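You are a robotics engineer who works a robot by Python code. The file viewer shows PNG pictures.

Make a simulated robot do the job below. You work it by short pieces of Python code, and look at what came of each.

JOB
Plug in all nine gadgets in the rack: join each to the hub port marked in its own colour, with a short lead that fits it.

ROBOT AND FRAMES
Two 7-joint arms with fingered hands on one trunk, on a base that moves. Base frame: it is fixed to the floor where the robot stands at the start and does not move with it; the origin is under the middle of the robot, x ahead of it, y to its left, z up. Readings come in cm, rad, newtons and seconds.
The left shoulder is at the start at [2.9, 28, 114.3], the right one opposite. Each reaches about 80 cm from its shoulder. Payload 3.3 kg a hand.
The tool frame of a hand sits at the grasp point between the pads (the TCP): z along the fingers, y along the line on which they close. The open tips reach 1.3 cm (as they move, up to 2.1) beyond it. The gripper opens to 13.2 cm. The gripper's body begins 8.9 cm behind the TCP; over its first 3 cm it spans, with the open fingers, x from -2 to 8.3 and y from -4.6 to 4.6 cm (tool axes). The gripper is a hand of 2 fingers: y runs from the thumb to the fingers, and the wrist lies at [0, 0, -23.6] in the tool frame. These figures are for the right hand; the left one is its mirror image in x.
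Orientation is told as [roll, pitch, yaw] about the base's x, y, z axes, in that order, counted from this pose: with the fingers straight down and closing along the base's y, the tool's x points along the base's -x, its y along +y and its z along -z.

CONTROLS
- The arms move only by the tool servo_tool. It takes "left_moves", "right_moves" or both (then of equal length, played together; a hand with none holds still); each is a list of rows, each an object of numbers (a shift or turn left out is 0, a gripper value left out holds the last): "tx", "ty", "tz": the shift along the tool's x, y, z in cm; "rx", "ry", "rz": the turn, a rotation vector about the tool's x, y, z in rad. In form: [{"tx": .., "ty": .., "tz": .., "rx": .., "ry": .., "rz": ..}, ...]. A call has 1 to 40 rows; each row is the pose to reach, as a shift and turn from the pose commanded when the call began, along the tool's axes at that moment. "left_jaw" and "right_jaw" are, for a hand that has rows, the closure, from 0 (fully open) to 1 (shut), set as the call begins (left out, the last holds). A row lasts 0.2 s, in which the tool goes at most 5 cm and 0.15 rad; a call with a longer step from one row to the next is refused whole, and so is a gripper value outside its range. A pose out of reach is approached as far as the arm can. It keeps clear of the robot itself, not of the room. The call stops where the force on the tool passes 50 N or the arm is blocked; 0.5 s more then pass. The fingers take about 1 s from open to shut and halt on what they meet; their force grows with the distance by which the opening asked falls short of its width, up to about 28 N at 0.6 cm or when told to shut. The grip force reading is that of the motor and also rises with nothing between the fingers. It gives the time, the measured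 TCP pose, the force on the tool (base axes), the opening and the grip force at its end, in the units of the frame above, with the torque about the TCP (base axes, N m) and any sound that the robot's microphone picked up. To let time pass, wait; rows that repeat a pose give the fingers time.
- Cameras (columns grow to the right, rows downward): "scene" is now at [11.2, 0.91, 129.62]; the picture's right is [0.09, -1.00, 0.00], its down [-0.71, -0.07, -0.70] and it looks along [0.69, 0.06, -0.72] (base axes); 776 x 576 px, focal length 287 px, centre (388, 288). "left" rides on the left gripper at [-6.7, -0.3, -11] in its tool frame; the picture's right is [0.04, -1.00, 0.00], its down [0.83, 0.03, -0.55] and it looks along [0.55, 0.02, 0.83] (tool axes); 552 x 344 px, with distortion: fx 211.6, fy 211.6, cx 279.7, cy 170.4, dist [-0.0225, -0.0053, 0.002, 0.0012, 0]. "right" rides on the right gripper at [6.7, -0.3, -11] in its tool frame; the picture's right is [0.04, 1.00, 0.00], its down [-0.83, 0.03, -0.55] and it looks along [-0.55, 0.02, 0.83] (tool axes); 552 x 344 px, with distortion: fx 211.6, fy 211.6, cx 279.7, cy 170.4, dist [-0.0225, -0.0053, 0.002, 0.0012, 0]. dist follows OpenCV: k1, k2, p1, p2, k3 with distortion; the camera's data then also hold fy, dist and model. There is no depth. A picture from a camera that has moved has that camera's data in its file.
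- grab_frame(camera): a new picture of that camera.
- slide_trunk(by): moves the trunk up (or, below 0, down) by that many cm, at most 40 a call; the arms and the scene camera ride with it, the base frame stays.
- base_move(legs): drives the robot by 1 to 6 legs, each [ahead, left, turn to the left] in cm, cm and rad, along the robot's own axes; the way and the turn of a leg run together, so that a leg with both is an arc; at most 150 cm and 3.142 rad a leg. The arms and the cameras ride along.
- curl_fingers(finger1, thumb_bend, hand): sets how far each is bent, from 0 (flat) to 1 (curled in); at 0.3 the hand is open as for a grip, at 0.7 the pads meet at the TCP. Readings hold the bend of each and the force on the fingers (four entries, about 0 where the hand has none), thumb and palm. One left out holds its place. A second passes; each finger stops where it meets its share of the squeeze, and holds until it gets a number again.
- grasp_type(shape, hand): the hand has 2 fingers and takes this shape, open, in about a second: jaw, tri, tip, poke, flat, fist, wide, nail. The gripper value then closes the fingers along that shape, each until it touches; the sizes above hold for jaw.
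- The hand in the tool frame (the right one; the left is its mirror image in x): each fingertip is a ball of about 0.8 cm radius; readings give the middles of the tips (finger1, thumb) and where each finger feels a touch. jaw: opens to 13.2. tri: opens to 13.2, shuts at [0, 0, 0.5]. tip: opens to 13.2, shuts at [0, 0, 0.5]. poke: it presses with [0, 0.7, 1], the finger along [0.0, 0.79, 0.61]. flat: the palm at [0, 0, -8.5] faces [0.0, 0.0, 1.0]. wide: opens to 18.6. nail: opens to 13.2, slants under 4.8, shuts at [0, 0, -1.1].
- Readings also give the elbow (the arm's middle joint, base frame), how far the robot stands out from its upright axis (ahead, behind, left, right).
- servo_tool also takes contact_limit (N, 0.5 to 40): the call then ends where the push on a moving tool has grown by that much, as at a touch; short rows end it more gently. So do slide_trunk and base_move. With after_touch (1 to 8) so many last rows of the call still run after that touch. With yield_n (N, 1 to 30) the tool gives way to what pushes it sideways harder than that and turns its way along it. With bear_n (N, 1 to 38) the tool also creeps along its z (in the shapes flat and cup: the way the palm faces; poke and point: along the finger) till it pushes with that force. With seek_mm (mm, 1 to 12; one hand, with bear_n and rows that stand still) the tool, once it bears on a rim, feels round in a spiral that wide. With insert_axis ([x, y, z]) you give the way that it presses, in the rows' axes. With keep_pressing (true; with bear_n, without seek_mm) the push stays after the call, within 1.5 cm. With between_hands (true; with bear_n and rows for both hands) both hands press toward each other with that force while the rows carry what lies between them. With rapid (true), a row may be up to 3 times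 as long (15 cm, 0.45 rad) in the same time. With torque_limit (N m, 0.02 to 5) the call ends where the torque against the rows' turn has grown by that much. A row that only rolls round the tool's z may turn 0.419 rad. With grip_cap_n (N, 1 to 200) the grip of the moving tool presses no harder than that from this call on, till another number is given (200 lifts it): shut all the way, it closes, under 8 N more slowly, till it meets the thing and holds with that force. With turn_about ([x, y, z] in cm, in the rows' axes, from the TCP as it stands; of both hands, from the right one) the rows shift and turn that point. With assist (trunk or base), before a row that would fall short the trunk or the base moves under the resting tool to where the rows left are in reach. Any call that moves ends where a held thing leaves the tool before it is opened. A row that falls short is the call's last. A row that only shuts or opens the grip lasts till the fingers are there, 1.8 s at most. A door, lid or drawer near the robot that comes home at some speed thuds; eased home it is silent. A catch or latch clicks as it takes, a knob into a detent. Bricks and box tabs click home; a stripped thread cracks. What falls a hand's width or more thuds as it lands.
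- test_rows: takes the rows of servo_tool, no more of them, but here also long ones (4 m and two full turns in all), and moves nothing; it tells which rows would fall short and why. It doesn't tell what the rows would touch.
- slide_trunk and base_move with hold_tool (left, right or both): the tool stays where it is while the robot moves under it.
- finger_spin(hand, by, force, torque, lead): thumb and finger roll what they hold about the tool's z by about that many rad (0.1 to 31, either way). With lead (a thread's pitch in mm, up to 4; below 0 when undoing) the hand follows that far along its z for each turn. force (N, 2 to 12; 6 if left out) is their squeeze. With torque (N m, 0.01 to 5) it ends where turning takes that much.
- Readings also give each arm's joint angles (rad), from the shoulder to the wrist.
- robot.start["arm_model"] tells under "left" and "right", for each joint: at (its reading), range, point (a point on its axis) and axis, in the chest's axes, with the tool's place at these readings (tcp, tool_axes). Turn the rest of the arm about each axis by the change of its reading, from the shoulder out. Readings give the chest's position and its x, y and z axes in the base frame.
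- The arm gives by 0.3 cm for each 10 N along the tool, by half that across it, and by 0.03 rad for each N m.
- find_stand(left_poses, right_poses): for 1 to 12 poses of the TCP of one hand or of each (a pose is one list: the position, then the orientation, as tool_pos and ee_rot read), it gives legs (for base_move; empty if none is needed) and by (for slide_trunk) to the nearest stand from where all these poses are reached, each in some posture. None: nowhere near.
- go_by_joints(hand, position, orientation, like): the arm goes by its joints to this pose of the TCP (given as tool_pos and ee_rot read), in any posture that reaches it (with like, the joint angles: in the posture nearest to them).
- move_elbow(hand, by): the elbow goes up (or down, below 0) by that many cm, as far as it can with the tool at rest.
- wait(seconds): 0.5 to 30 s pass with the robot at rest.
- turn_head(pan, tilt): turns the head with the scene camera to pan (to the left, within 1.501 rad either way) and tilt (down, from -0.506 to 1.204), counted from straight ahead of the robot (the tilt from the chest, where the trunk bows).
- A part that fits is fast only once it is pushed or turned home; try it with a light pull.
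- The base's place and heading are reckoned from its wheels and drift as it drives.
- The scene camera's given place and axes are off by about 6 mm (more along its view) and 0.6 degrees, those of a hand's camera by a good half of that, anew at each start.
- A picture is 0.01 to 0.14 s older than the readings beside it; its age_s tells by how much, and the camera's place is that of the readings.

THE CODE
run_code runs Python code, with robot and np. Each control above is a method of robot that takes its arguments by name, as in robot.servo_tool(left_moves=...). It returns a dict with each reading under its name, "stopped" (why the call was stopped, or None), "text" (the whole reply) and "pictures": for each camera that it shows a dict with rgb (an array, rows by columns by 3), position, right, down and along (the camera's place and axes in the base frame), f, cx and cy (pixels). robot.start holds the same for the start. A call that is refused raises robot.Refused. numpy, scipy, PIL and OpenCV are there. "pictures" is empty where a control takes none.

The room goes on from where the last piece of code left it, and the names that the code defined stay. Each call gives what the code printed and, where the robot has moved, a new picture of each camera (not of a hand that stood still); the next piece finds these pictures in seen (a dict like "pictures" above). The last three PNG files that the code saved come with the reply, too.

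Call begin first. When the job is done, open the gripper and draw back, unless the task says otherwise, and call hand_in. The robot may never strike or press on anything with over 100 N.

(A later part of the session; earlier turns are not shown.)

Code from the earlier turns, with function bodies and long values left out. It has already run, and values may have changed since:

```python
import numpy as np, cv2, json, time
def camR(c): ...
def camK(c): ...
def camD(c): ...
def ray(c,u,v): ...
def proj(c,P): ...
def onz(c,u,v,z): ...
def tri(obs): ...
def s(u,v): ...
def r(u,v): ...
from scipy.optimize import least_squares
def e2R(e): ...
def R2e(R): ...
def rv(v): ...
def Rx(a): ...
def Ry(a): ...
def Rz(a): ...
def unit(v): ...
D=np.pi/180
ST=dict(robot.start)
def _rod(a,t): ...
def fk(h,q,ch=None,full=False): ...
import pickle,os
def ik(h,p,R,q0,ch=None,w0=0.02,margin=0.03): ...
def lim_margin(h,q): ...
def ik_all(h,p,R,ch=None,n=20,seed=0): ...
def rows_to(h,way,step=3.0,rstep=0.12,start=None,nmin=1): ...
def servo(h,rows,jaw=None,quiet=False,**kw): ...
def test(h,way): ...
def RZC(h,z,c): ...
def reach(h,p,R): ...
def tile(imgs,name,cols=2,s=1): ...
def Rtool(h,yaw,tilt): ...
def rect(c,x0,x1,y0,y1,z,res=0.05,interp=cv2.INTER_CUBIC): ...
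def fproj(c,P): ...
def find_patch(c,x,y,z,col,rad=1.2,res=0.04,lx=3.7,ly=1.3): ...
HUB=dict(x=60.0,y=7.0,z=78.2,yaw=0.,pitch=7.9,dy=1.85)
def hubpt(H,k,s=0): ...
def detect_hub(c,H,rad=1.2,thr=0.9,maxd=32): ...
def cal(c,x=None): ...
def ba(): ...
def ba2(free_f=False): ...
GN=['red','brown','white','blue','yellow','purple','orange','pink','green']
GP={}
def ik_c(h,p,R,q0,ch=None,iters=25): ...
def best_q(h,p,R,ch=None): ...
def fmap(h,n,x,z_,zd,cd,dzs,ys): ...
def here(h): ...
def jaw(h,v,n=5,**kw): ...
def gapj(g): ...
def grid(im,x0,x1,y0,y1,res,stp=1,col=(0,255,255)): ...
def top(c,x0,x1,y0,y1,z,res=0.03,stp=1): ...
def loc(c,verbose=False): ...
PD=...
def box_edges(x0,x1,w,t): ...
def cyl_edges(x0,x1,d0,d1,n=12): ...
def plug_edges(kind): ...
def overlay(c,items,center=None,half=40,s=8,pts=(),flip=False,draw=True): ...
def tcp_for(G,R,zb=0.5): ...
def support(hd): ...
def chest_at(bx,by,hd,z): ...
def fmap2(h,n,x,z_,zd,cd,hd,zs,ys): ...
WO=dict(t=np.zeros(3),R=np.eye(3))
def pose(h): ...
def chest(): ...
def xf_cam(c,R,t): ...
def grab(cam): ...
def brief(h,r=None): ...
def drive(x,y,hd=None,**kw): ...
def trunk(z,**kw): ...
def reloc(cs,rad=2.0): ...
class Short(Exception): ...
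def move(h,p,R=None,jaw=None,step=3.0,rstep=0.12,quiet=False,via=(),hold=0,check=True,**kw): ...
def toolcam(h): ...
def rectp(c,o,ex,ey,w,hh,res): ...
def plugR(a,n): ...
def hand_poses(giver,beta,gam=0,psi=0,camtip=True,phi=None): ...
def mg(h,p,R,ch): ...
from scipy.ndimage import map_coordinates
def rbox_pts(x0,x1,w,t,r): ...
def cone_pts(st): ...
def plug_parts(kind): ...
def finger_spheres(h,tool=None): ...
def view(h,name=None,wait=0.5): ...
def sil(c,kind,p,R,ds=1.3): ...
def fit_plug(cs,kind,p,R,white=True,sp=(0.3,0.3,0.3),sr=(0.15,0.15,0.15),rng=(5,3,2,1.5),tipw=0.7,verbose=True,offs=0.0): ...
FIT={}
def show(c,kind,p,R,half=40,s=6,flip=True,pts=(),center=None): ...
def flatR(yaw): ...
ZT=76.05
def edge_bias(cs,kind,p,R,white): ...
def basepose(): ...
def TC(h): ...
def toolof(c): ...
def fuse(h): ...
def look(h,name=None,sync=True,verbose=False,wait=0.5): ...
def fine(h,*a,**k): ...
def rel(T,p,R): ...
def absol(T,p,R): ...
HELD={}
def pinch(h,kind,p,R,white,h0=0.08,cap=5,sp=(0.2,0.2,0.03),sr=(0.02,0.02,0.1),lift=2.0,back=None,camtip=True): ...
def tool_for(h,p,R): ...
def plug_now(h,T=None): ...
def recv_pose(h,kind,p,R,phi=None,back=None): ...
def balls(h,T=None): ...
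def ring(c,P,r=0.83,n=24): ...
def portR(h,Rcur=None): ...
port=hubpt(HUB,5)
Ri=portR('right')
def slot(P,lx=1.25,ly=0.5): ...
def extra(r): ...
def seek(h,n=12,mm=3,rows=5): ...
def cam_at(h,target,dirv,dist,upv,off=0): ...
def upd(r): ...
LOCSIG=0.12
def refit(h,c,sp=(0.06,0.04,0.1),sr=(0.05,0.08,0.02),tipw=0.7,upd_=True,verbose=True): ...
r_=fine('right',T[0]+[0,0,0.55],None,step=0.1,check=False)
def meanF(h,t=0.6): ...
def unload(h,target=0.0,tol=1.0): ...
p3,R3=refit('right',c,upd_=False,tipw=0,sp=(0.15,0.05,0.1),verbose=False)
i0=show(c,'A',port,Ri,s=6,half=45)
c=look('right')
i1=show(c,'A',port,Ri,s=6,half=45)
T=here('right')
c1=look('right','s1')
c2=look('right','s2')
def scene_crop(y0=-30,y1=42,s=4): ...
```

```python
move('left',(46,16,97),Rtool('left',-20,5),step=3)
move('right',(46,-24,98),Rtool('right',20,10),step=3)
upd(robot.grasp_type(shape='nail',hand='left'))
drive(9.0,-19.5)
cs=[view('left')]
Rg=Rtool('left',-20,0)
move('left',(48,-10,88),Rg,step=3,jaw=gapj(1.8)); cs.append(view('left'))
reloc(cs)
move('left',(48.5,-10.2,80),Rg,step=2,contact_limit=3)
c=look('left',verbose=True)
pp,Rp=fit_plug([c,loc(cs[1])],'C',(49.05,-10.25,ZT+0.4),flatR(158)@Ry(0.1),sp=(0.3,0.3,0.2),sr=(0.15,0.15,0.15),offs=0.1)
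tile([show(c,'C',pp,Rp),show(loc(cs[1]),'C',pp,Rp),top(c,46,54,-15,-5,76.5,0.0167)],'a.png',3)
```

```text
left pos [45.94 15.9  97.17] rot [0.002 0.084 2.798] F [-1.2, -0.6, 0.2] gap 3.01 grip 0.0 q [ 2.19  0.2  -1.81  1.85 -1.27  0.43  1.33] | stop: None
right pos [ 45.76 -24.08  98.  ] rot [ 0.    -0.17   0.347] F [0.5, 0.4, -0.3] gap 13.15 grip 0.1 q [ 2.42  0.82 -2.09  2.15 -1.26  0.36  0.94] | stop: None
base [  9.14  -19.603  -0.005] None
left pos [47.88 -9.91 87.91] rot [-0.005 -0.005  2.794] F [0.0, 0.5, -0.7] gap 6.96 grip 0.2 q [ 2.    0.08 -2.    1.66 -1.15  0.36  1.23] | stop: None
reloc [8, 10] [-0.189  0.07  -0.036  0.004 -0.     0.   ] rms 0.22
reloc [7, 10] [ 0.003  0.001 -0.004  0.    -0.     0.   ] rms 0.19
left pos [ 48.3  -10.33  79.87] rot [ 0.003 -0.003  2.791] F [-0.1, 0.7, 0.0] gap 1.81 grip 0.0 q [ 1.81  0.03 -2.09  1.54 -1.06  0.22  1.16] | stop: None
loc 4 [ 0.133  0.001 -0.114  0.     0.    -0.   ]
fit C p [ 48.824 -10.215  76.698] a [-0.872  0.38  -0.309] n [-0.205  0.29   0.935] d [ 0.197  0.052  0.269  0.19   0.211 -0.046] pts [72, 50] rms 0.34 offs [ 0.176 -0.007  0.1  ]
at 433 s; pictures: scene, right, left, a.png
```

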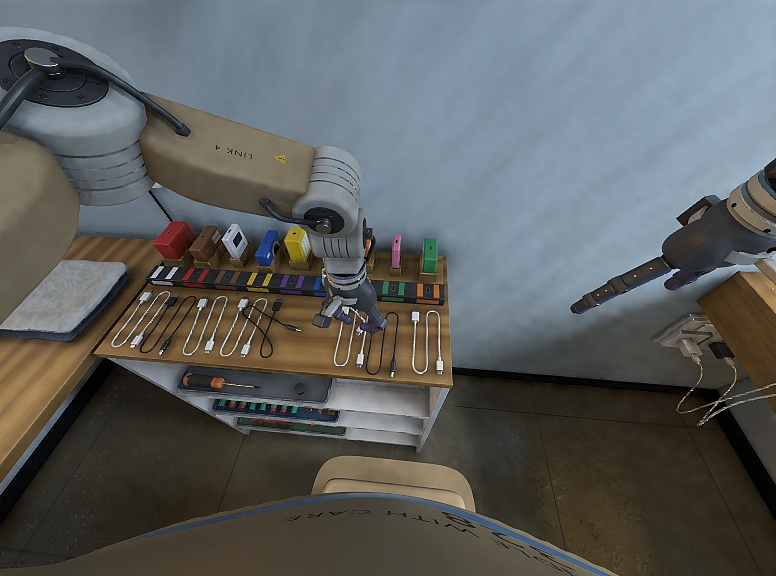

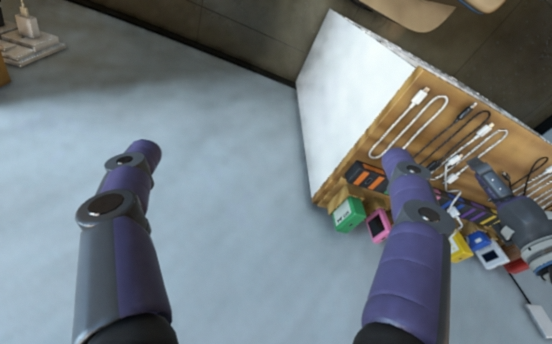

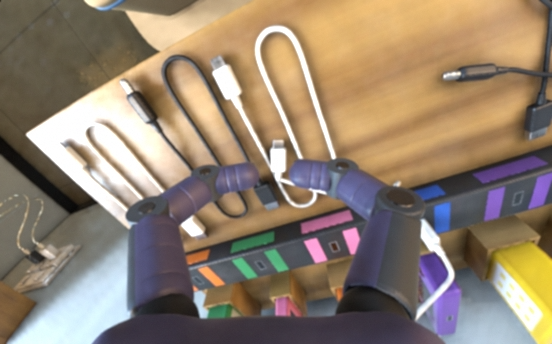

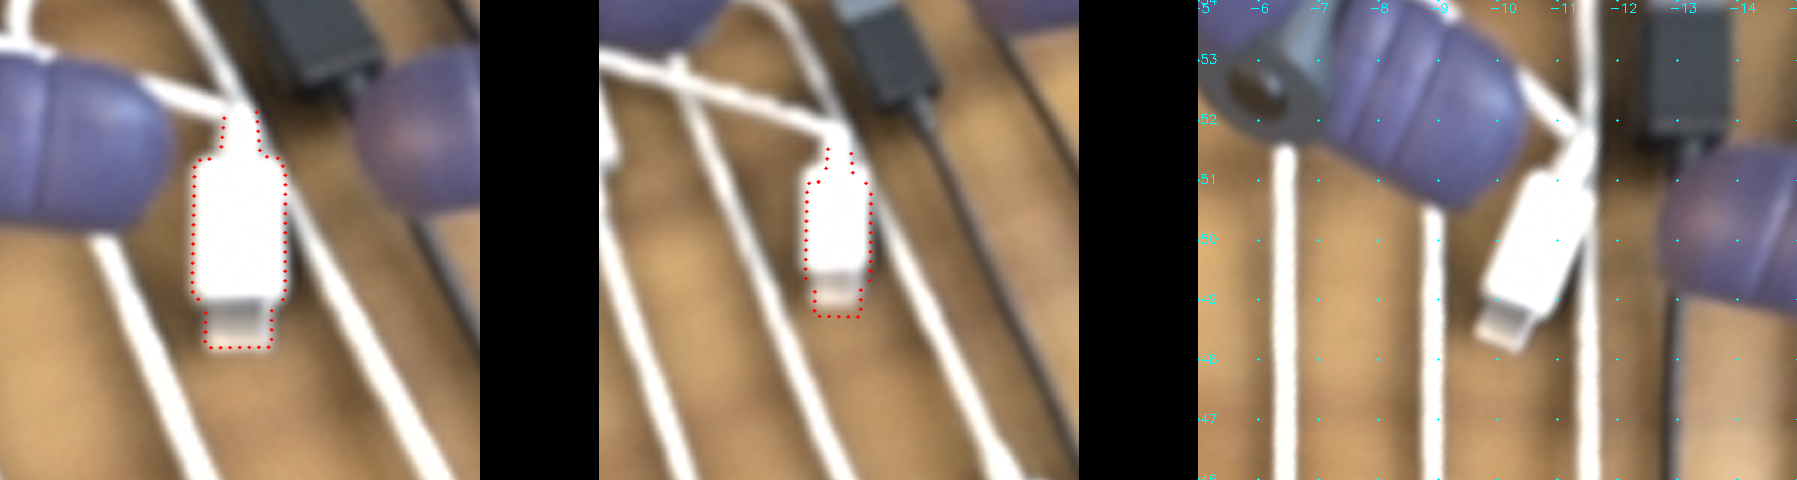

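```python
move('left',(47.5,-11,79.5),Rtool('left',-85,22),step=2,contact_limit=3,via=[((47.5,-10.5,81),Rtool('left',-50,10))],jaw=gapj(3.0))
c2=look('left',verbose=True)
pp,Rp=fit_plug([c,c2],'C',(49.0,-10.25,ZT+0.4),flatR(156)@Ry(0.15),sp=(0.3,0.3,0.2),sr=(0.2,0.2,0.15),offs=0.06)
tile([show(c,'C',pp,Rp),show(c2,'C',pp+FIT['offs'][1],Rp)],'a.png',3)
```

```text
left pos [ 47.55 -10.77  79.66] rot [-0.005  0.387  1.658] F [-0.3, 0.6, -0.1] gap 2.87 grip 0.1 q [ 1.83  0.36 -2.21  1.83 -0.6   0.07 -0.03] | stop: None
fit C p [ 48.972 -10.28   76.383] a [-0.906  0.372 -0.201] n [-0.168  0.119  0.979] d [ 0.023  0.039 -0.064  0.042  0.053  0.028] pts [67, 74] rms 0.49 offs [ 0.098  0.122 -0.046]
at 436 s; pictures: scene, left, a.png
```

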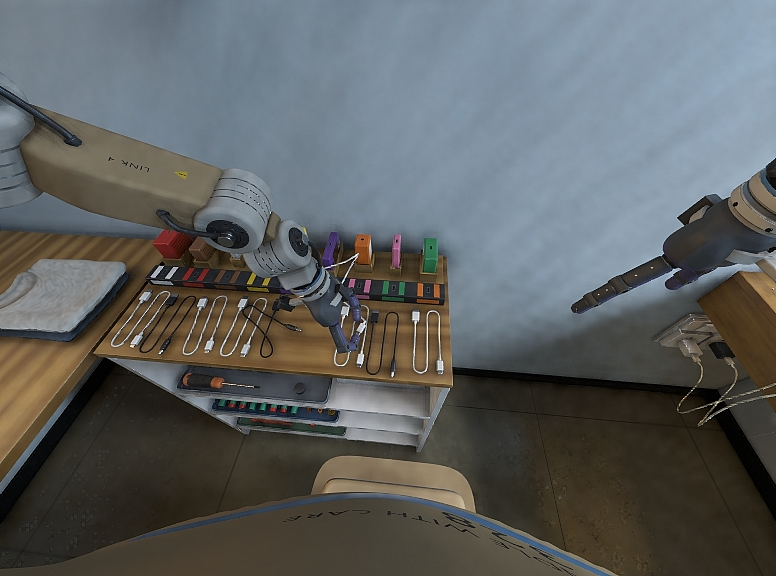

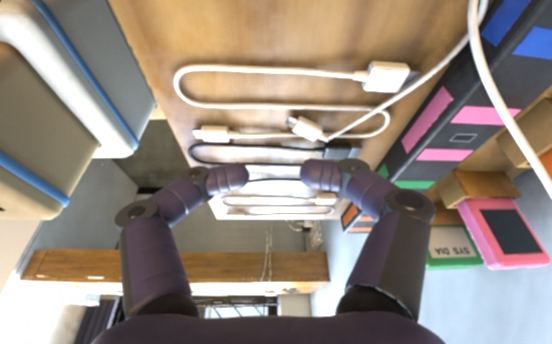

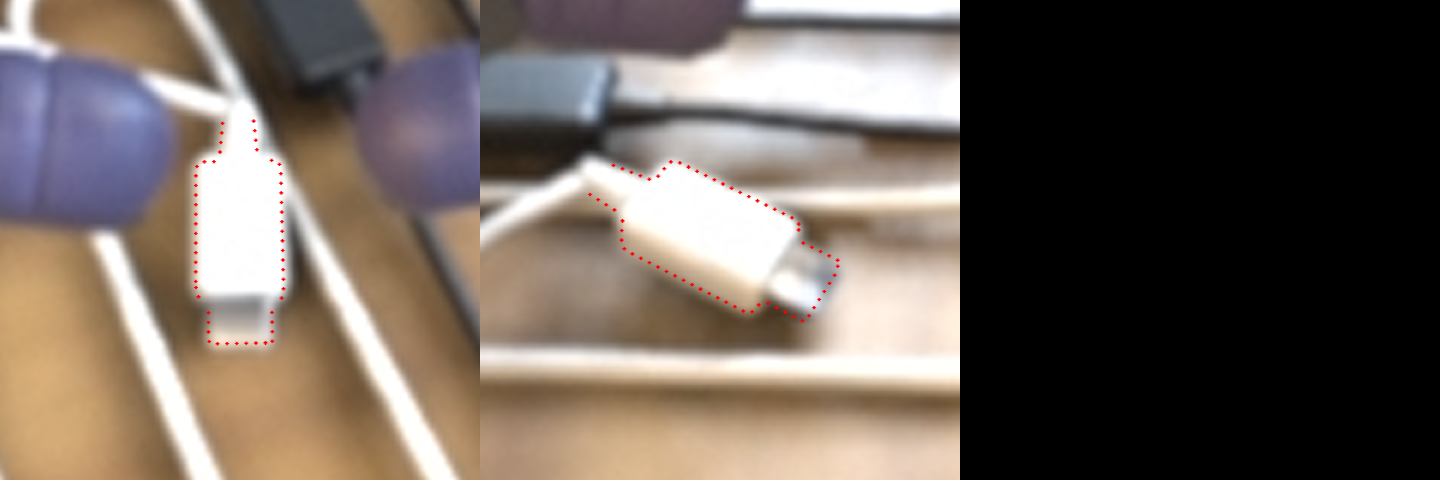

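```python
Rg=RZC('left',(0,0,-1),Rp[:,0]*[1,1,0])
move('left',(49.2,-10.4,80),Rg,step=2,contact_limit=3,via=[((47.5,-10.5,81),Rtool('left',-50,10))],jaw=gapj(1.75))
pinch('left','C',pp,Rp,True,h0=0.28,back=0.5,sr=(0.05,0.05,0.1),sp=(0.2,0.2,0.05))
```

```text
left pos [ 49.23 -10.4   79.94] rot [0.004 0.    2.752] F [0.9, 0.3, -0.1] gap 1.71 grip 0.1 q [ 1.8   0.02 -2.07  1.49 -1.08  0.22  1.08] | stop: None
fit C p [ 48.911 -10.275  76.421] a [-0.888  0.371 -0.272] n [-0.229  0.157  0.961] d [ 0.049  0.02   0.048  0.011  0.073 -0.01 ] pts [87] rms 0.34 offs 
left pos [ 49.27 -10.3   76.07] rot [-0.005 -0.006  2.743] F [0.1, 0.2, 0.0] gap 1.71 grip 0.0 q [ 1.71 -0.01 -2.12  1.41 -1.05  0.18  1.04] | stop: None
left pos [ 49.29 -10.42  78.23] rot [-0.005 -0.006  2.743] F [0.2, 0.9, 0.2] gap 0.6 grip 5.2 q [ 1.75  0.01 -2.09  1.44 -1.08  0.2   1.05] | stop: None
fit C p [ 48.883 -10.348  78.416] a [-0.955  0.265 -0.137] n [-0.124  0.064  0.99 ] d [-0.047 -0.011 -0.012 -0.053 -0.129  0.128] pts [32] rms 0.38 offs 
held [-0.423  0.141 -0.339] [3.7, 0.1, 0.0, 0.0, 3.9, 0.0]
at 447 s; pictures: scene, left, a.png
```

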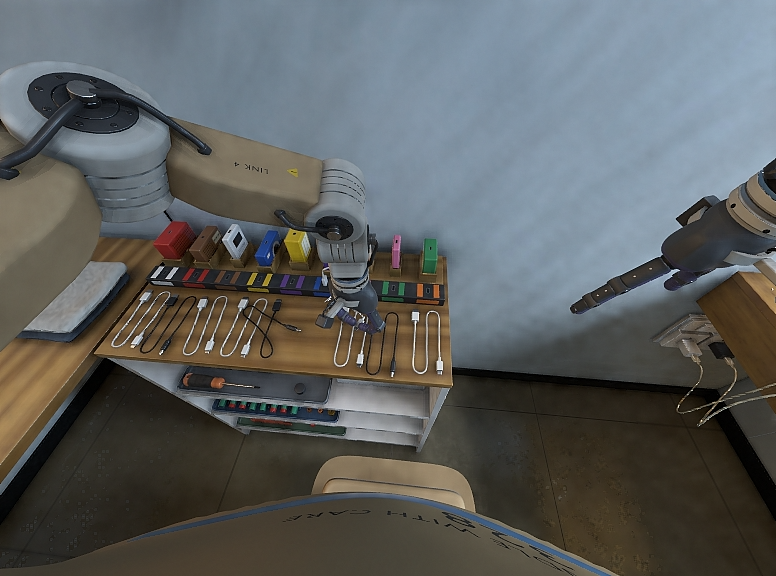

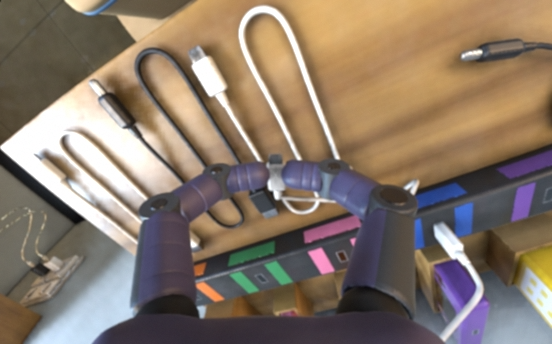

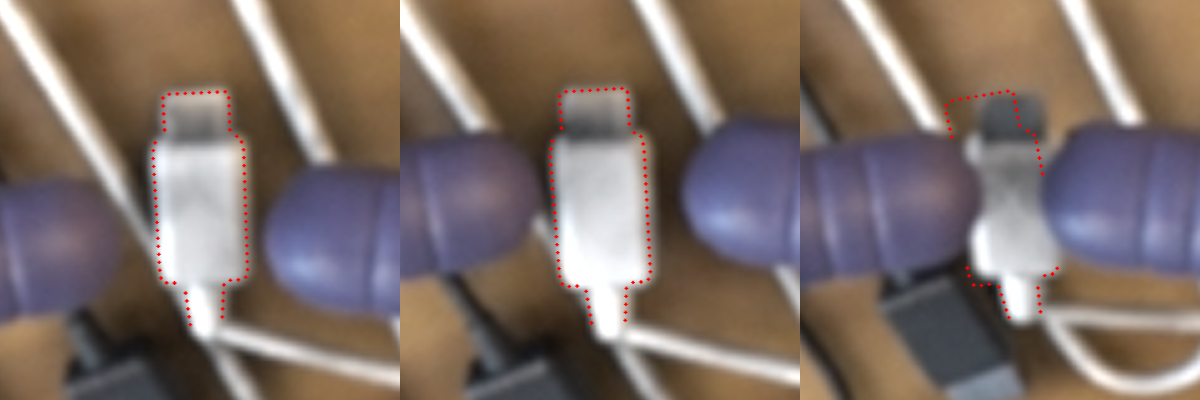

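```python
def center_held(h,kind,pr,Rr):
    """a pinched plug is centred and squared between the fingers"""
    pr=pr.copy(); pr[1]=np.mean([t[1] for t in ST.get(h+'_touch',ST[h+'_fingertips'])])*0.5
    a=Rr[:,0]*[1,0,1]; a=unit(a); w=np.array([0,np.sign(Rr[1,1]),0.]); return pr,np.array([a,w,np.cross(a,w)]).T
c=look('left'); _,pr,Rr_,wh=HELD['left']
pr,Rr_=center_held('left','C',pr,Rr_)
p3,R3=fit_plug([c],'C',*absol(c['T'],pr,Rr_),True,sp=(0.12,0.05,0.08),sr=(0.05,0.1,0.04),rng=(3,2,1.5))
HELD['left']=('C',*rel(c['T'],p3,R3),True); print(HELD['left'][1],ST.get('left_touch'))
i0=show(c,'C',p3,R3,s=7,half=32,flip=False)
Rp,Rg,Rr=hand_poses('left',40)
PH=np.array([51,7.0,90])
T=here('left')
move('left',*tool_for('left',PH,Rp),via=[((48,-8,85),T[1]),((48,0,89),Rz(-40*D)@T[1])],step=1.5,rstep=0.1)
drive(9.0,13,hold_tool='left'); brief('left')
c=look('left')
tile([i0,show(c,'C',*plug_now('left'),s=7,half=32,flip=False),scene_crop(-15,25,3)],'a.png',3)
```

```text
fit C p [ 48.98  -10.097  78.397] a [-0.915  0.403 -0.039] n [-0.042  0.001  0.999] d [ 0.005 -0.074 -0.021 -0.01  -0.099 -0.014] pts [43] rms 0.29 offs 
[-0.425 -0.132 -0.318] [[0.07, 0.48, -0.44], [0.14, -0.71, -0.34]]
left pos [50.62  6.68 90.12] rot [0.022 0.835 1.589] F [0.9, -0.3, -0.2] gap 0.6 grip 5.1 q [ 1.9   1.02 -2.17  1.6  -0.62  0.8  -0.71] | stop: None
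base [ 9.479 12.553 -0.007] None
left pos [51.16  6.01 90.13] rot [0.021 0.835 1.583] F [-0.3, 0.4, 0.5] gap 0.53 grip 5.4 q [ 1.68  0.29 -1.85  1.58 -0.49  0.25 -0.13] | stop: None
at 460 s; pictures: scene, right, left
```

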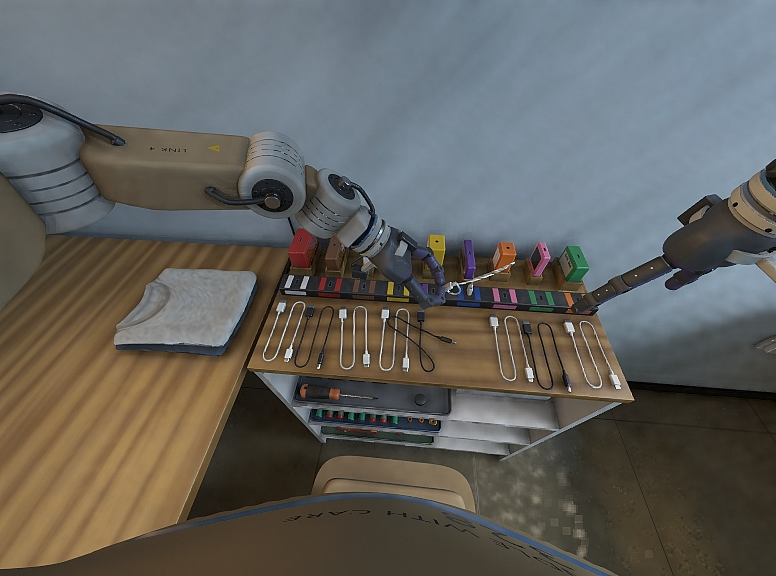

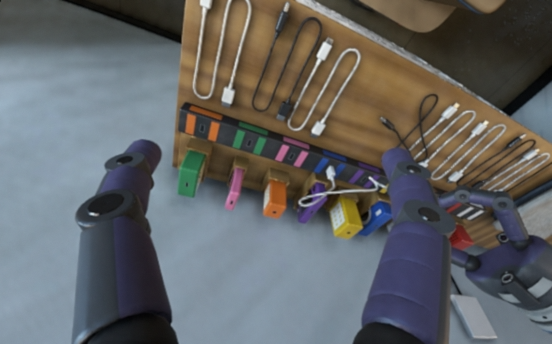

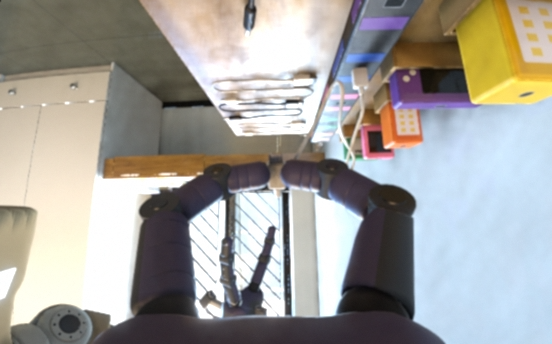

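```python
pp,Rp2=plug_now('left')
pr,Rr=recv_pose('right','C',pp,Rp2)
jaw('right',gapj(2.4),n=6,quiet=True)
move('right',pr-3.5*Rr[:,2],Rr,via=[(pr-7*Rr[:,2]+[1,-1,0],Rr)],step=2.5)
cr=look('right'); cl=look('left')
pp,Rp2=plug_now('left')
tile([i0,show(cl,'C',pp,Rp2,s=7,half=32),show(cr,'C',pp,Rp2,s=7,half=32)],'b.png',3)
print(os.listdir('.'))
```

```text
right pos [48.99  3.53 93.59] rot [ 0.767 -0.4   -0.362] F [-0.5, 0.4, 0.1] gap 2.32 grip 0.1 q [ 1.91  0.72 -1.97  2.4  -0.61 -0.56  1.63] | stop: None
['now.json', '.link', '.new', 'a.png', '.mark', 'c.png', '.shown', 'printed.txt', 'pics', 'b.png']
at 467 s; pictures: scene, right, b.png
```

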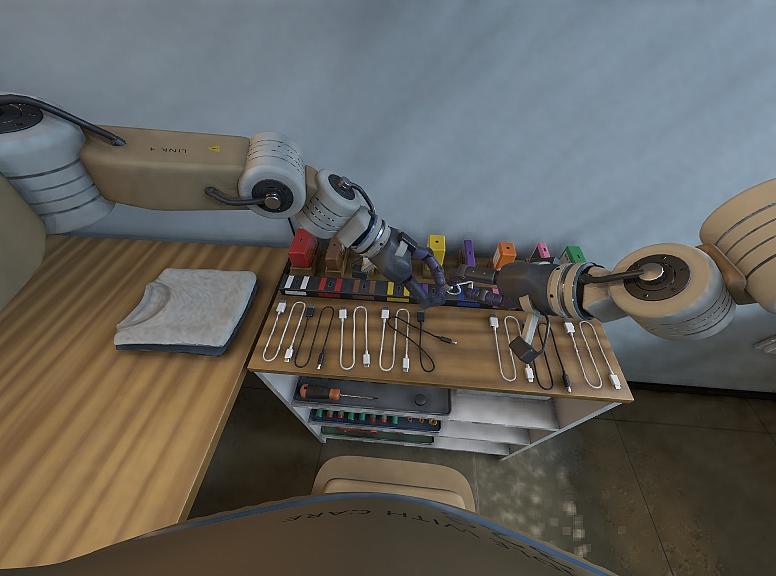

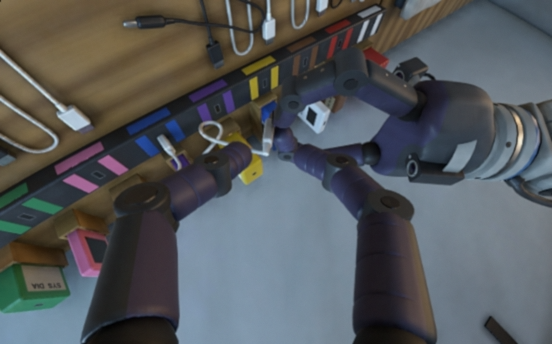

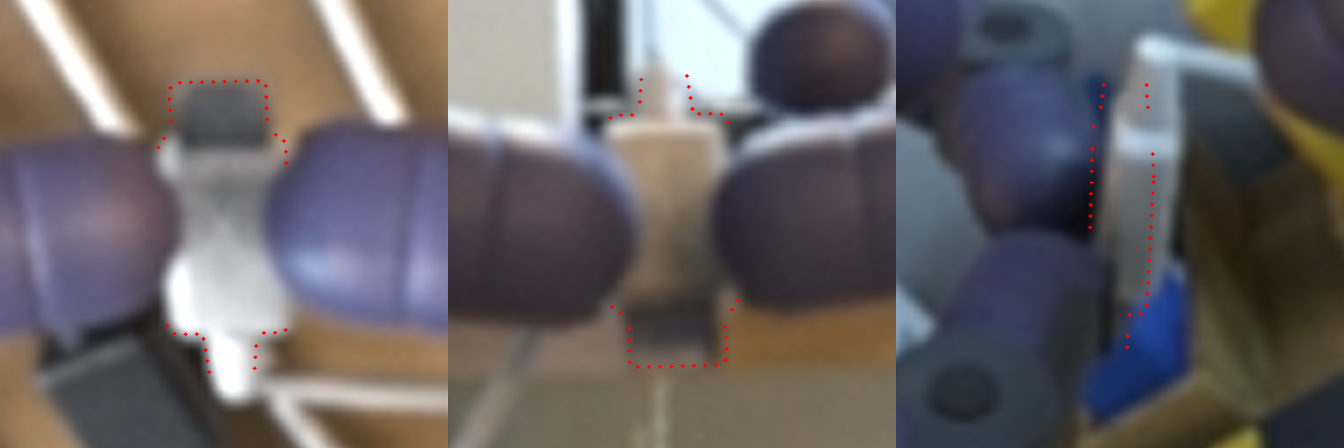

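```python
p3,R3=fit_plug([cl,cr],'C',pp-0.15*Rp2[:,2],Rp2,sp=(0.12,0.06,0.12),sr=(0.05,0.12,0.04),offs=0.1,rng=(4,3,2,1.5))
HELD['left']=('C',*rel(cl['T'],p3,R3),True); print(HELD['left'][1],ST.get('left_touch'))
i0=show(cr,'C',p3+FIT['offs'][1],R3,s=7,half=32)
pp,Rp2=p3+FIT['offs'][1],R3
pr,Rr=recv_pose('right','C',pp,Rp2)
fine('right',pr,Rr,step=0.5,contact_limit=2)
cr=look('right'); cl=look('left'); pp,Rp2=plug_now('left')
print([Rp2.T@(b-pp) for b in balls('right')])
G=pp-1.35*Rp2[:,0]
tile([i0,show(cr,'C',pp,Rp2,s=7,half=32,pts=[G]+sum([ring(cr,b,0.77) for b in balls('right')],[])),show(cl,'C',pp,Rp2,s=7,half=32,pts=[G]+sum([ring(cl,b,0.77) for b in balls('right')],[]))],'a.png',3)
```

```text
fit C p [51.233  6.251 89.979] a [-0.005  0.706 -0.709] n [-0.046  0.708  0.705] d [-0.124 -0.032  0.021 -0.044 -0.091  0.008] pts [38, 46] rms 0.32 offs [ 0.022 -0.016  0.077]
[-0.295 -0.164 -0.195] [[0.05, 0.48, -0.44], [0.1, -0.8, -0.33]]
right pos [51.05  4.74 91.17] rot [ 0.866 -0.39  -0.354] F [0.2, 0.0, -0.8] gap 2.32 grip 0.1 q [ 1.7   0.78 -1.96  2.26 -0.36 -0.52  1.28] | stop: None
[array([-1.449, -0.029,  1.795]), array([-1.336, -0.097, -2.175])]
at 470 s; pictures: scene, right, a.png
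```

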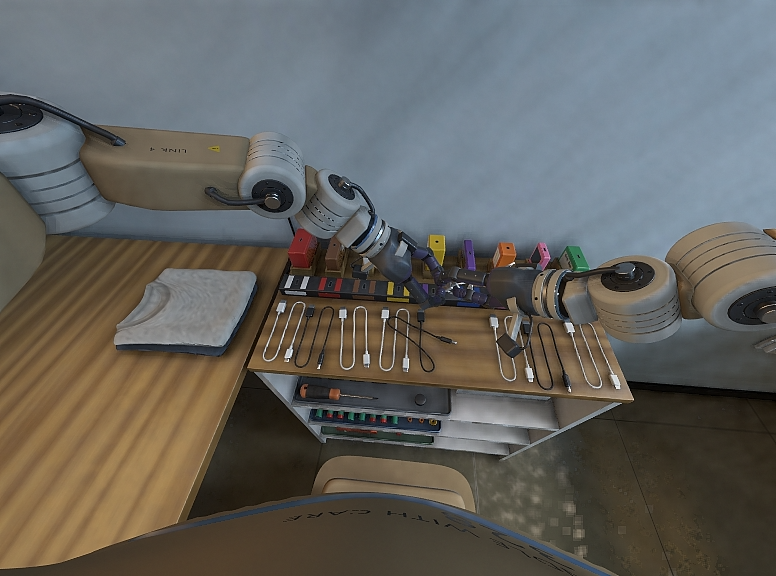

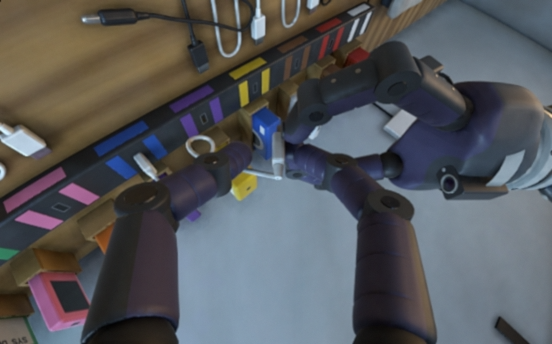

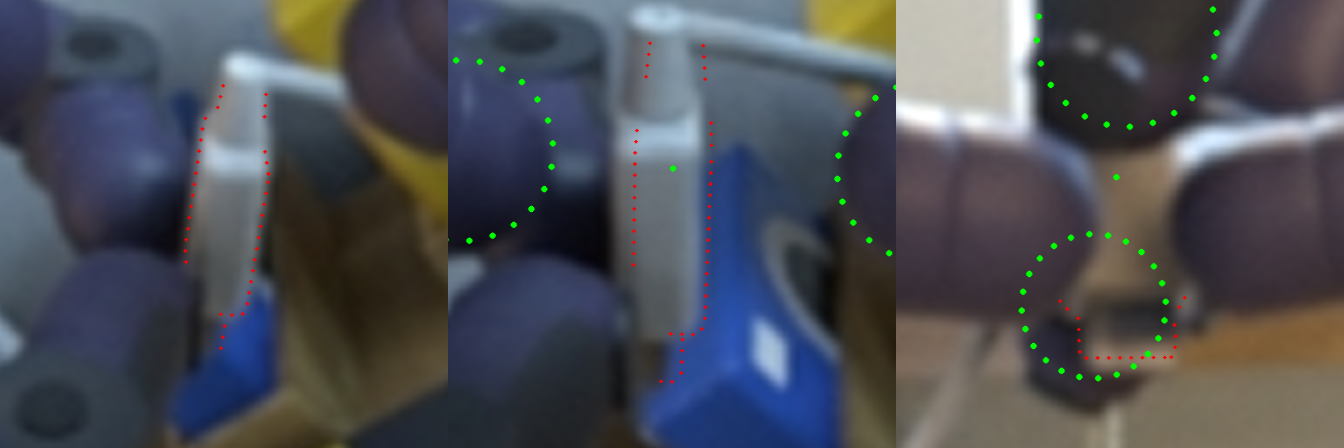

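```python
def take(rec,giv,cap=28):
    kind,_,_,wh=HELD[giv]; pp,Rp2=plug_now(giv)
    jaw(rec,1.0,n=6,grip_cap_n=8,quiet=True); print('closed',ST[rec+'_finger_gap'],ST[rec+'_finger forces'],ST.get(rec+'_touch'))
    if min(ST[rec+'_finger forces'][0],ST[rec+'_finger forces'][4])<3: raise Exception('no grip')
    jaw(giv,gapj(3.2),n=5,quiet=True)
    jaw(rec,1.0,n=4,grip_cap_n=cap,quiet=True); print('firm',ST[rec+'_finger_gap'],ST[rec+'_finger forces'],ST.get(rec+'_touch'))
    TL=here(giv); move(giv,TL[0]-1.2*TL[1][:,2]+3.0*Rp2[:,0],None,step=1,contact_limit=3,quiet=True)
    HELD.pop(giv)
    return measure(rec,giv,kind,wh,pp,Rp2)
def measure(rec,giv,kind,wh,pp,Rp2):
    c=look(rec); cl=look(giv)
    pr,Rr_=rel(c['T'],pp,Rp2); a=unit(Rr_[:,0]*[1,0,1]); n_=np.array([0,np.sign(Rr_[1,2]),0.]); pr[1]=0
    p3,R3=fit_plug([c,cl],kind,*absol(c['T'],pr,plugR(a,n_)),wh,sp=(0.2,0.15,0.1),sr=(0.07,0.1,0.08),offs=0.1,rng=(4,3,2,1.5))
    HELD[rec]=(kind,*rel(c['T'],p3,R3),wh); pr,Rr_=HELD[rec][1:3]
    print('ball in plug frame',Rr_.T@(np.array([0,0,0.5])-pr),'a',Rr_[:,0],'n',Rr_[:,2])
    tile([show(c,kind,p3,R3,s=7,half=32),show(cl,kind,p3+FIT['offs'][1],R3,s=7,half=32)],'a.png',3)
T=here('right'); fine('right',T[0]+0.3*Rp2[:,2],None,step=0.2,quiet=True)
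take('right','left')
```

```text
closed 0.0 [11.2, 0.0, 0.1, 0.0, 6.6, 0.1] [[-0.19, 0.52, 1.03], [0.02, -0.53, 0.54]]
firm 0.0 [26.8, 0.0, 0.1, 0.0, 26.8, 0.1] [[-0.1, 0.24, 0.55], [0.0, -0.45, 0.5]]
fit C p [51.33   6.238 89.86 ] a [-0.015  0.71  -0.704] n [-0.053  0.702  0.71 ] d [ 0.081 -0.088 -0.155 -0.008 -0.008  0.009] pts [23, 28] rms 0.22 offs [ 0.037  0.008 -0.009]
ball in plug frame [-1.379  0.03   0.166] a [0.507 0.008 0.862] n [ 0.003  1.    -0.011]
at 481 s; pictures: scene, right, left, a.png
```

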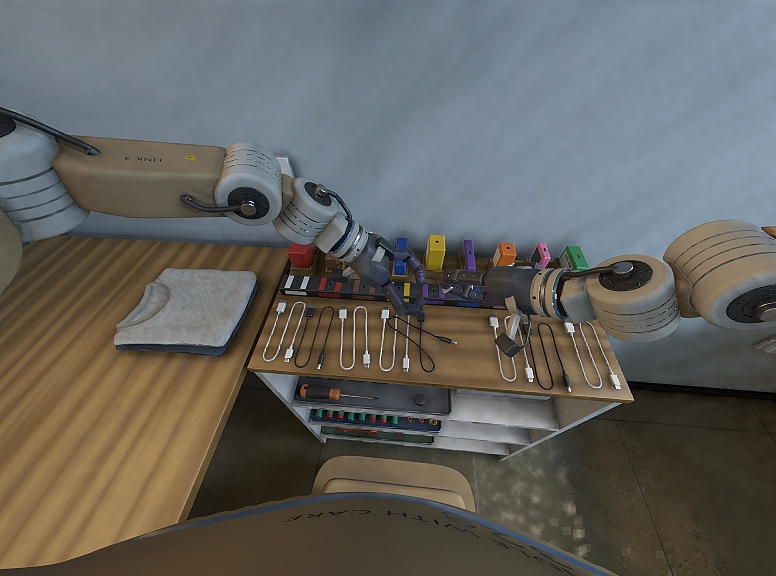

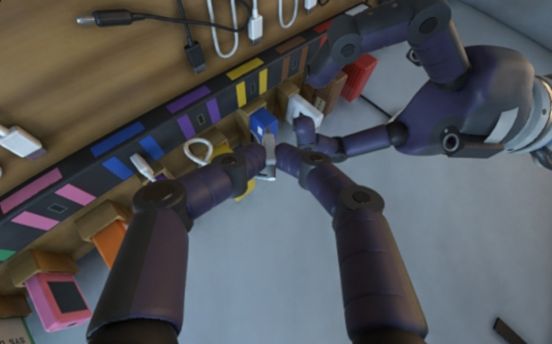

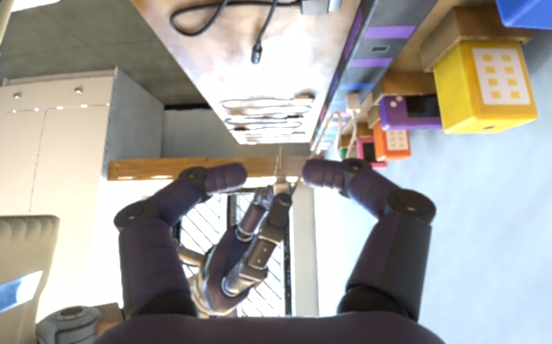

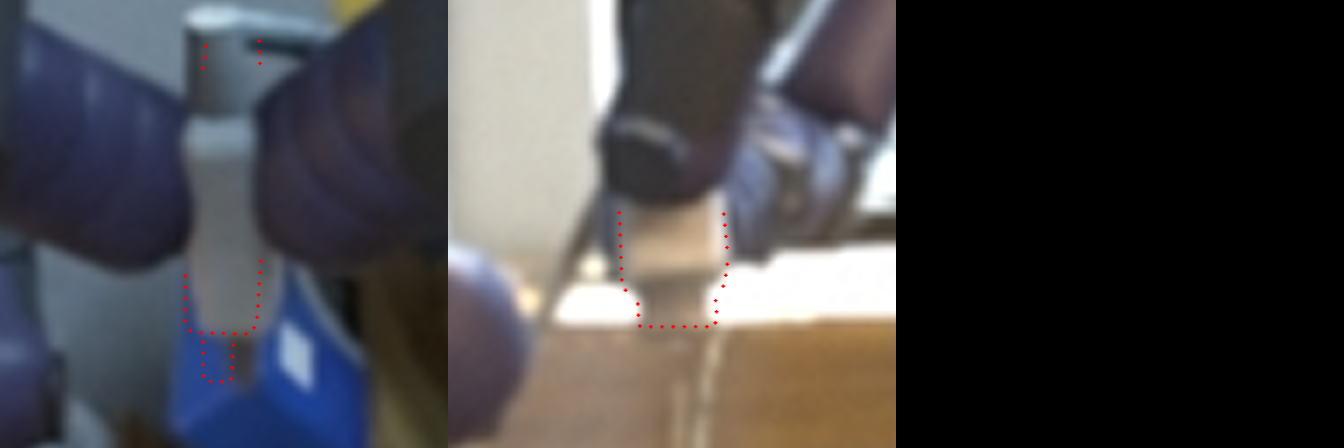

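```python
def escore(c,g,kind,p,R,white,S0):
    K,Q,N=S0; W=fproj(c,Q@R.T+p)
    a=np.stack([map_coordinates(g[...,ch],[(W+0.7*N)[:,1],(W+0.7*N)[:,0]],order=1,mode='nearest')-map_coordinates(g[...,ch],[(W-0.7*N)[:,1],(W-0.7*N)[:,0]],order=1,mode='nearest') for ch in range(3)],-1)
    return np.sqrt(np.minimum(np.linalg.norm(a,axis=1),60)).mean()
def coarse(c,kind,p,R,white,G,tilts=np.arange(-0.24,0.25,0.04),das=np.arange(-0.2,0.21,0.05),dns=(-0.08,-0.04,0,0.04,0.08)):
    """search tilt about the grip point G, and small slips"""
    g=cv2.GaussianBlur(c['rgb'].astype(np.float32),(0,0),0.5); best=(-1,)
    for t in tilts:
        R1=R@Ry(t); p1=G+R1@R.T@(p-G); S=sil(c,kind,p1,R1,1.0)
        if len(S)<8: continue
        S0=(np.array([a[0] for a in S]),np.array([a[1] for a in S]),np.array([a[3] for a in S]))
        for da in das:
            for dn in dns:
                p2=p1+R1@[da,0,dn]; s_=escore(c,g,kind,p2,R1,white,S0)-0.15*(da/0.2)**2-0.1*(dn/0.08)**2
                if s_>best[0]: best=(s_,p2,R1,t,da,dn)
    return best[1],best[2]
def refit(h,c,sp=(0.06,0.03,0.06),sr=(0.04,0.05,0.02),tipw=0.8,upd_=True,verbose=True,search=False):
    kind,_,_,wh=HELD[h]; p,R=plug_now(h,c['T'])
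    c=dict(c); c['occ']=c['occ'].copy(); c['occ'][:,3]-=0.12
    if search:
        G=c['T'][0]+0.5*c['T'][1][:,2]; p=p+R[:,2]*(R[:,2]@(G-p)); p,R=coarse(c,kind,p,R,wh,G)
    p,R=fit_plug([c],kind,p,R,wh,sp=sp,sr=sr,tipw=tipw,verbose=verbose,rng=(2,1.5,1.2))
    if upd_: HELD[h]=(kind,*rel(c['T'],p,R),wh)
    return p,R
c=look('right'); p3,R3=refit('right',c,search=True); i0=show(c,'C',p3,R3,s=8,half=30)
move('left',(48,24,97),Rtool('left',-40,15),step=3,quiet=True)
drive(9.0,21,hold_tool='right')
port=GP['blue']; Ri=portR('right'); L=PD['C']['l']
move('right',*tool_for('right',port+[-5,0,7],Ri),step=1.5,rstep=0.1)
c=look('right',verbose=True); i1=show(c,'C',*plug_now('right'),s=4,half=60,pts=slot(port,0.9,0.33))
tile([i0,i1],'a.png',2)
```

```text
fit C p [51.333  6.153 89.757] a [-0.007  0.592 -0.806] n [-0.061  0.804  0.592] d [-0.008 -0.002  0.007 -0.006 -0.004  0.001] pts [34] rms 0.11 offs 
base [ 8.889 20.641 -0.008] None
right pos [62.26 14.12 91.58] rot [ 0.171 -0.524 -0.098] F [0.3, -0.4, -0.4] gap 0.0 grip 28.3 q [ 1.95  0.09 -1.95  1.52 -1.03 -0.16  1.49] | stop: None
at 490 s; pictures: scene, right, left, a.png
```

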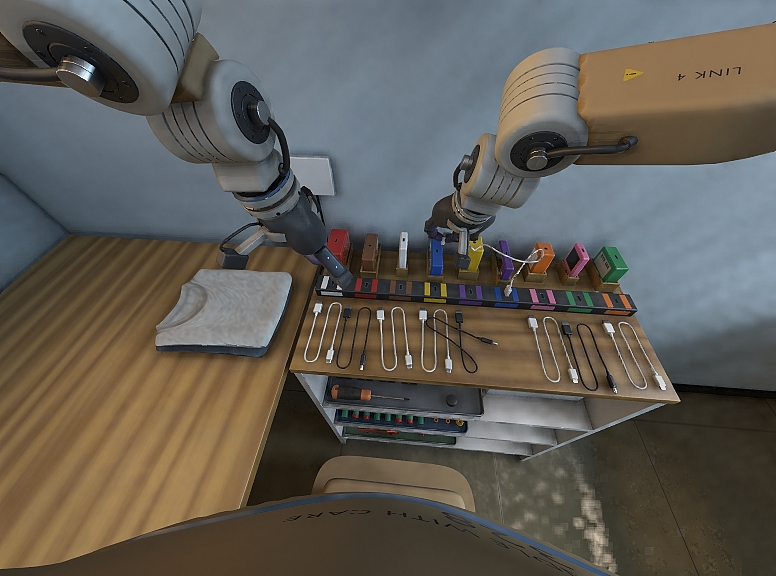

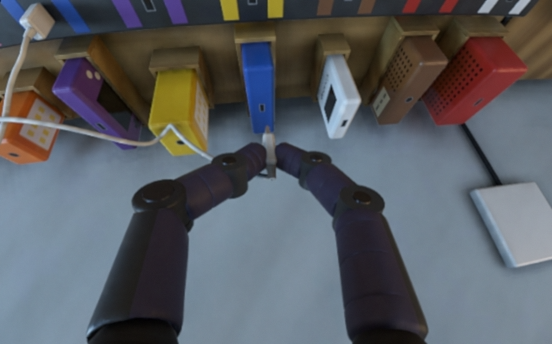

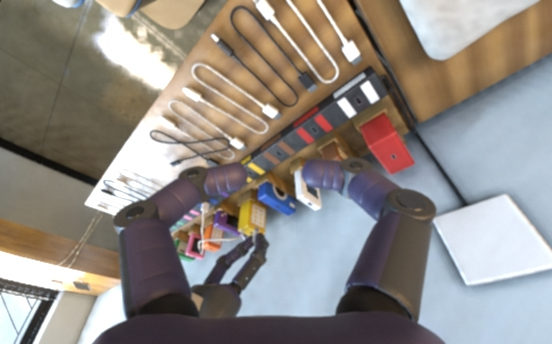

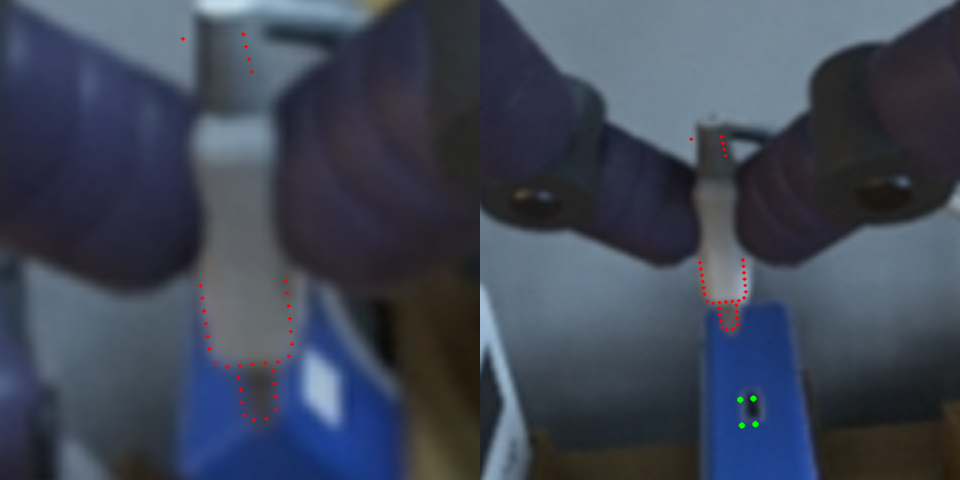

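```python
GK={'red':'C','brown':'B','white':'C','blue':'C','yellow':'B','purple':'C','orange':'B','pink':'C','green':'C'}
PLUGGED=set()
def find_port(c,g,rad=0.6,res=0.025):
    x,y,z=GP[g]; hx,hy=(0.75,0.42) if GK[g]=='C' else (0.6,0.6)
    im=rect(c,x-hx-rad,x+hx+rad,y-hy-rad,y+hy+rad,z,res).astype(np.float32)
    if (im.sum(-1)==0).mean()>0.1: return None
    gm=im.max(-1)
    nx,ny=int(round(2*hx/res))+1,int(round(2*hy/res))+1
    X,Y=np.meshgrid((np.arange(nx)-(nx-1)/2)*res,(np.arange(ny)-(ny-1)/2)*res,indexing='ij')
    m=(abs(X)<0.44)&(abs(Y)<0.15) if GK[g]=='C' else X*X+Y*Y<0.3**2
    T=cv2.GaussianBlur(-m.astype(np.float32),(0,0),0.07/res)
    M=cv2.matchTemplate(gm,T,cv2.TM_CCOEFF_NORMED); i,j=np.unravel_index(M.argmax(),M.shape)
    if i in(0,M.shape[0]-1) or j in(0,M.shape[1]-1): return None
    sub=lambda a,b,c_:0.5*(a-c_)/(a-2*b+c_-1e-9)
    di=sub(M[i-1,j],M[i,j],M[i+1,j]);dj=sub(M[i,j-1],M[i,j],M[i,j+1])
    return np.array([x+hx+rad-(i+di+(nx-1)/2)*res,y+hy+rad-(j+dj+(ny-1)/2)*res,z]),M[i,j]
def marks(d,rad=0.7,maxd=26,skip=()):
    ob=detect_hub(d,HUB,rad=rad,thr=0.95,maxd=maxd); P=[hubpt(HUB,k,s_) for k,s_,*_ in ob]; uv=[a[2] for a in ob]
    for g in GN:
        if g in PLUGGED or g in skip: continue
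        v=GP[g]-d['position']; w=fproj(d,GP[g])[0]
        if np.linalg.norm(v)>maxd or -unit(v)[2]<0.35 or not(8<w[0]<544 and 8<w[1]<336): continue
        f=find_port(d,g,min(rad,0.6))
        if f and f[1]>0.8: P.append(GP[g]); uv.append(fproj(d,f[0])[0])
    return np.array(P),np.array(uv)
SKIP=set()
def loc(c,verbose=False):
    d=cal(c)
    if 'tool' in c:
        p,R=c['tool']; d['position']=d['position']+0.5*(p+R@np.array([6.73 if c['hand']=='right' else -6.73,-0.3,-11.1])-c['position'])
    P,uv=marks(d,skip=SKIP); d['nm']=len(P); d['shift']=np.zeros(3)
    if len(P)>=1:
        p0=d['position'].copy(); R0_=camR(d)
        def mk(v):
            e=dict(d); e['position']=p0+v[:3]; e['right'],e['down'],e['along']=(rv(v[3:])@R0_).T; return e
        s_=least_squares(lambda v:np.r_[(fproj(mk(v),P)-uv).ravel()/0.25,v[:3]/LOCSIG,v[3:]/0.0015],np.zeros(6),loss='soft_l1',f_scale=2)
        d=mk(s_.x); d['shift']=s_.x[:3]
        if verbose: print('loc',len(P),s_.x,'res',np.round(np.linalg.norm(fproj(d,P)-uv,axis=1),1))
    return d
def shiftw(cs,gain=1.0):
    """feed the mean sideways shift of some localised views back into the odometry offset"""
    s_=np.mean([c['shift'] for c in cs if c['nm']>=2] or [np.zeros(3)],0)*[1,1,0]*gain; WO['t']=WO['t']+s_; return s_
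c=look('right',verbose=True); print(shiftw([c]))
move('right',*tool_for('right',port+[0,0,L+1.3],Ri),step=1.0,contact_limit=3)
c=look('right',verbose=True); print(shiftw([c],0.5))
p3,R3=refit('right',c,search=True); print('tip-port',p3+L*R3[:,0]-port)
tile([show(c,'C',p3,R3,s=9,half=36,pts=slot(port,0.9,0.33),center=port+[0,0,1.8]),overlay(c,[('C',p3,R3)],center=port+[0,0,1.8],half=36,s=9,flip=True,draw=False)],'a.png',2)
```

```text
loc 3 [-0.192  0.134  0.021 -0.     0.     0.001] res [0.2 0.2 0.1]
[-0.192  0.134  0.   ]
right pos [67.22 14.21 86.39] rot [ 0.171 -0.524 -0.096] F [0.6, 0.2, -0.3] gap 0.0 grip 28.3 q [ 1.79  0.   -2.04  1.18 -0.89 -0.12  1.27] | stop: None
loc 5 [-0.075  0.026  0.046 -0.003  0.001  0.001] res [0.2 0.2 0.2 0.6 0.3]
[-0.038  0.013  0.   ]
fit C p [67.502 14.097 84.566] a [ 0.001 -0.219 -0.976] n [ 0.031  0.975 -0.219] d [ 0.026  0.005 -0.001  0.032  0.02  -0.   ] pts [31] rms 0.32 offs 
tip-port [-0.068 -0.198  1.326]
at 494 s; pictures: scene, right, a.png
```

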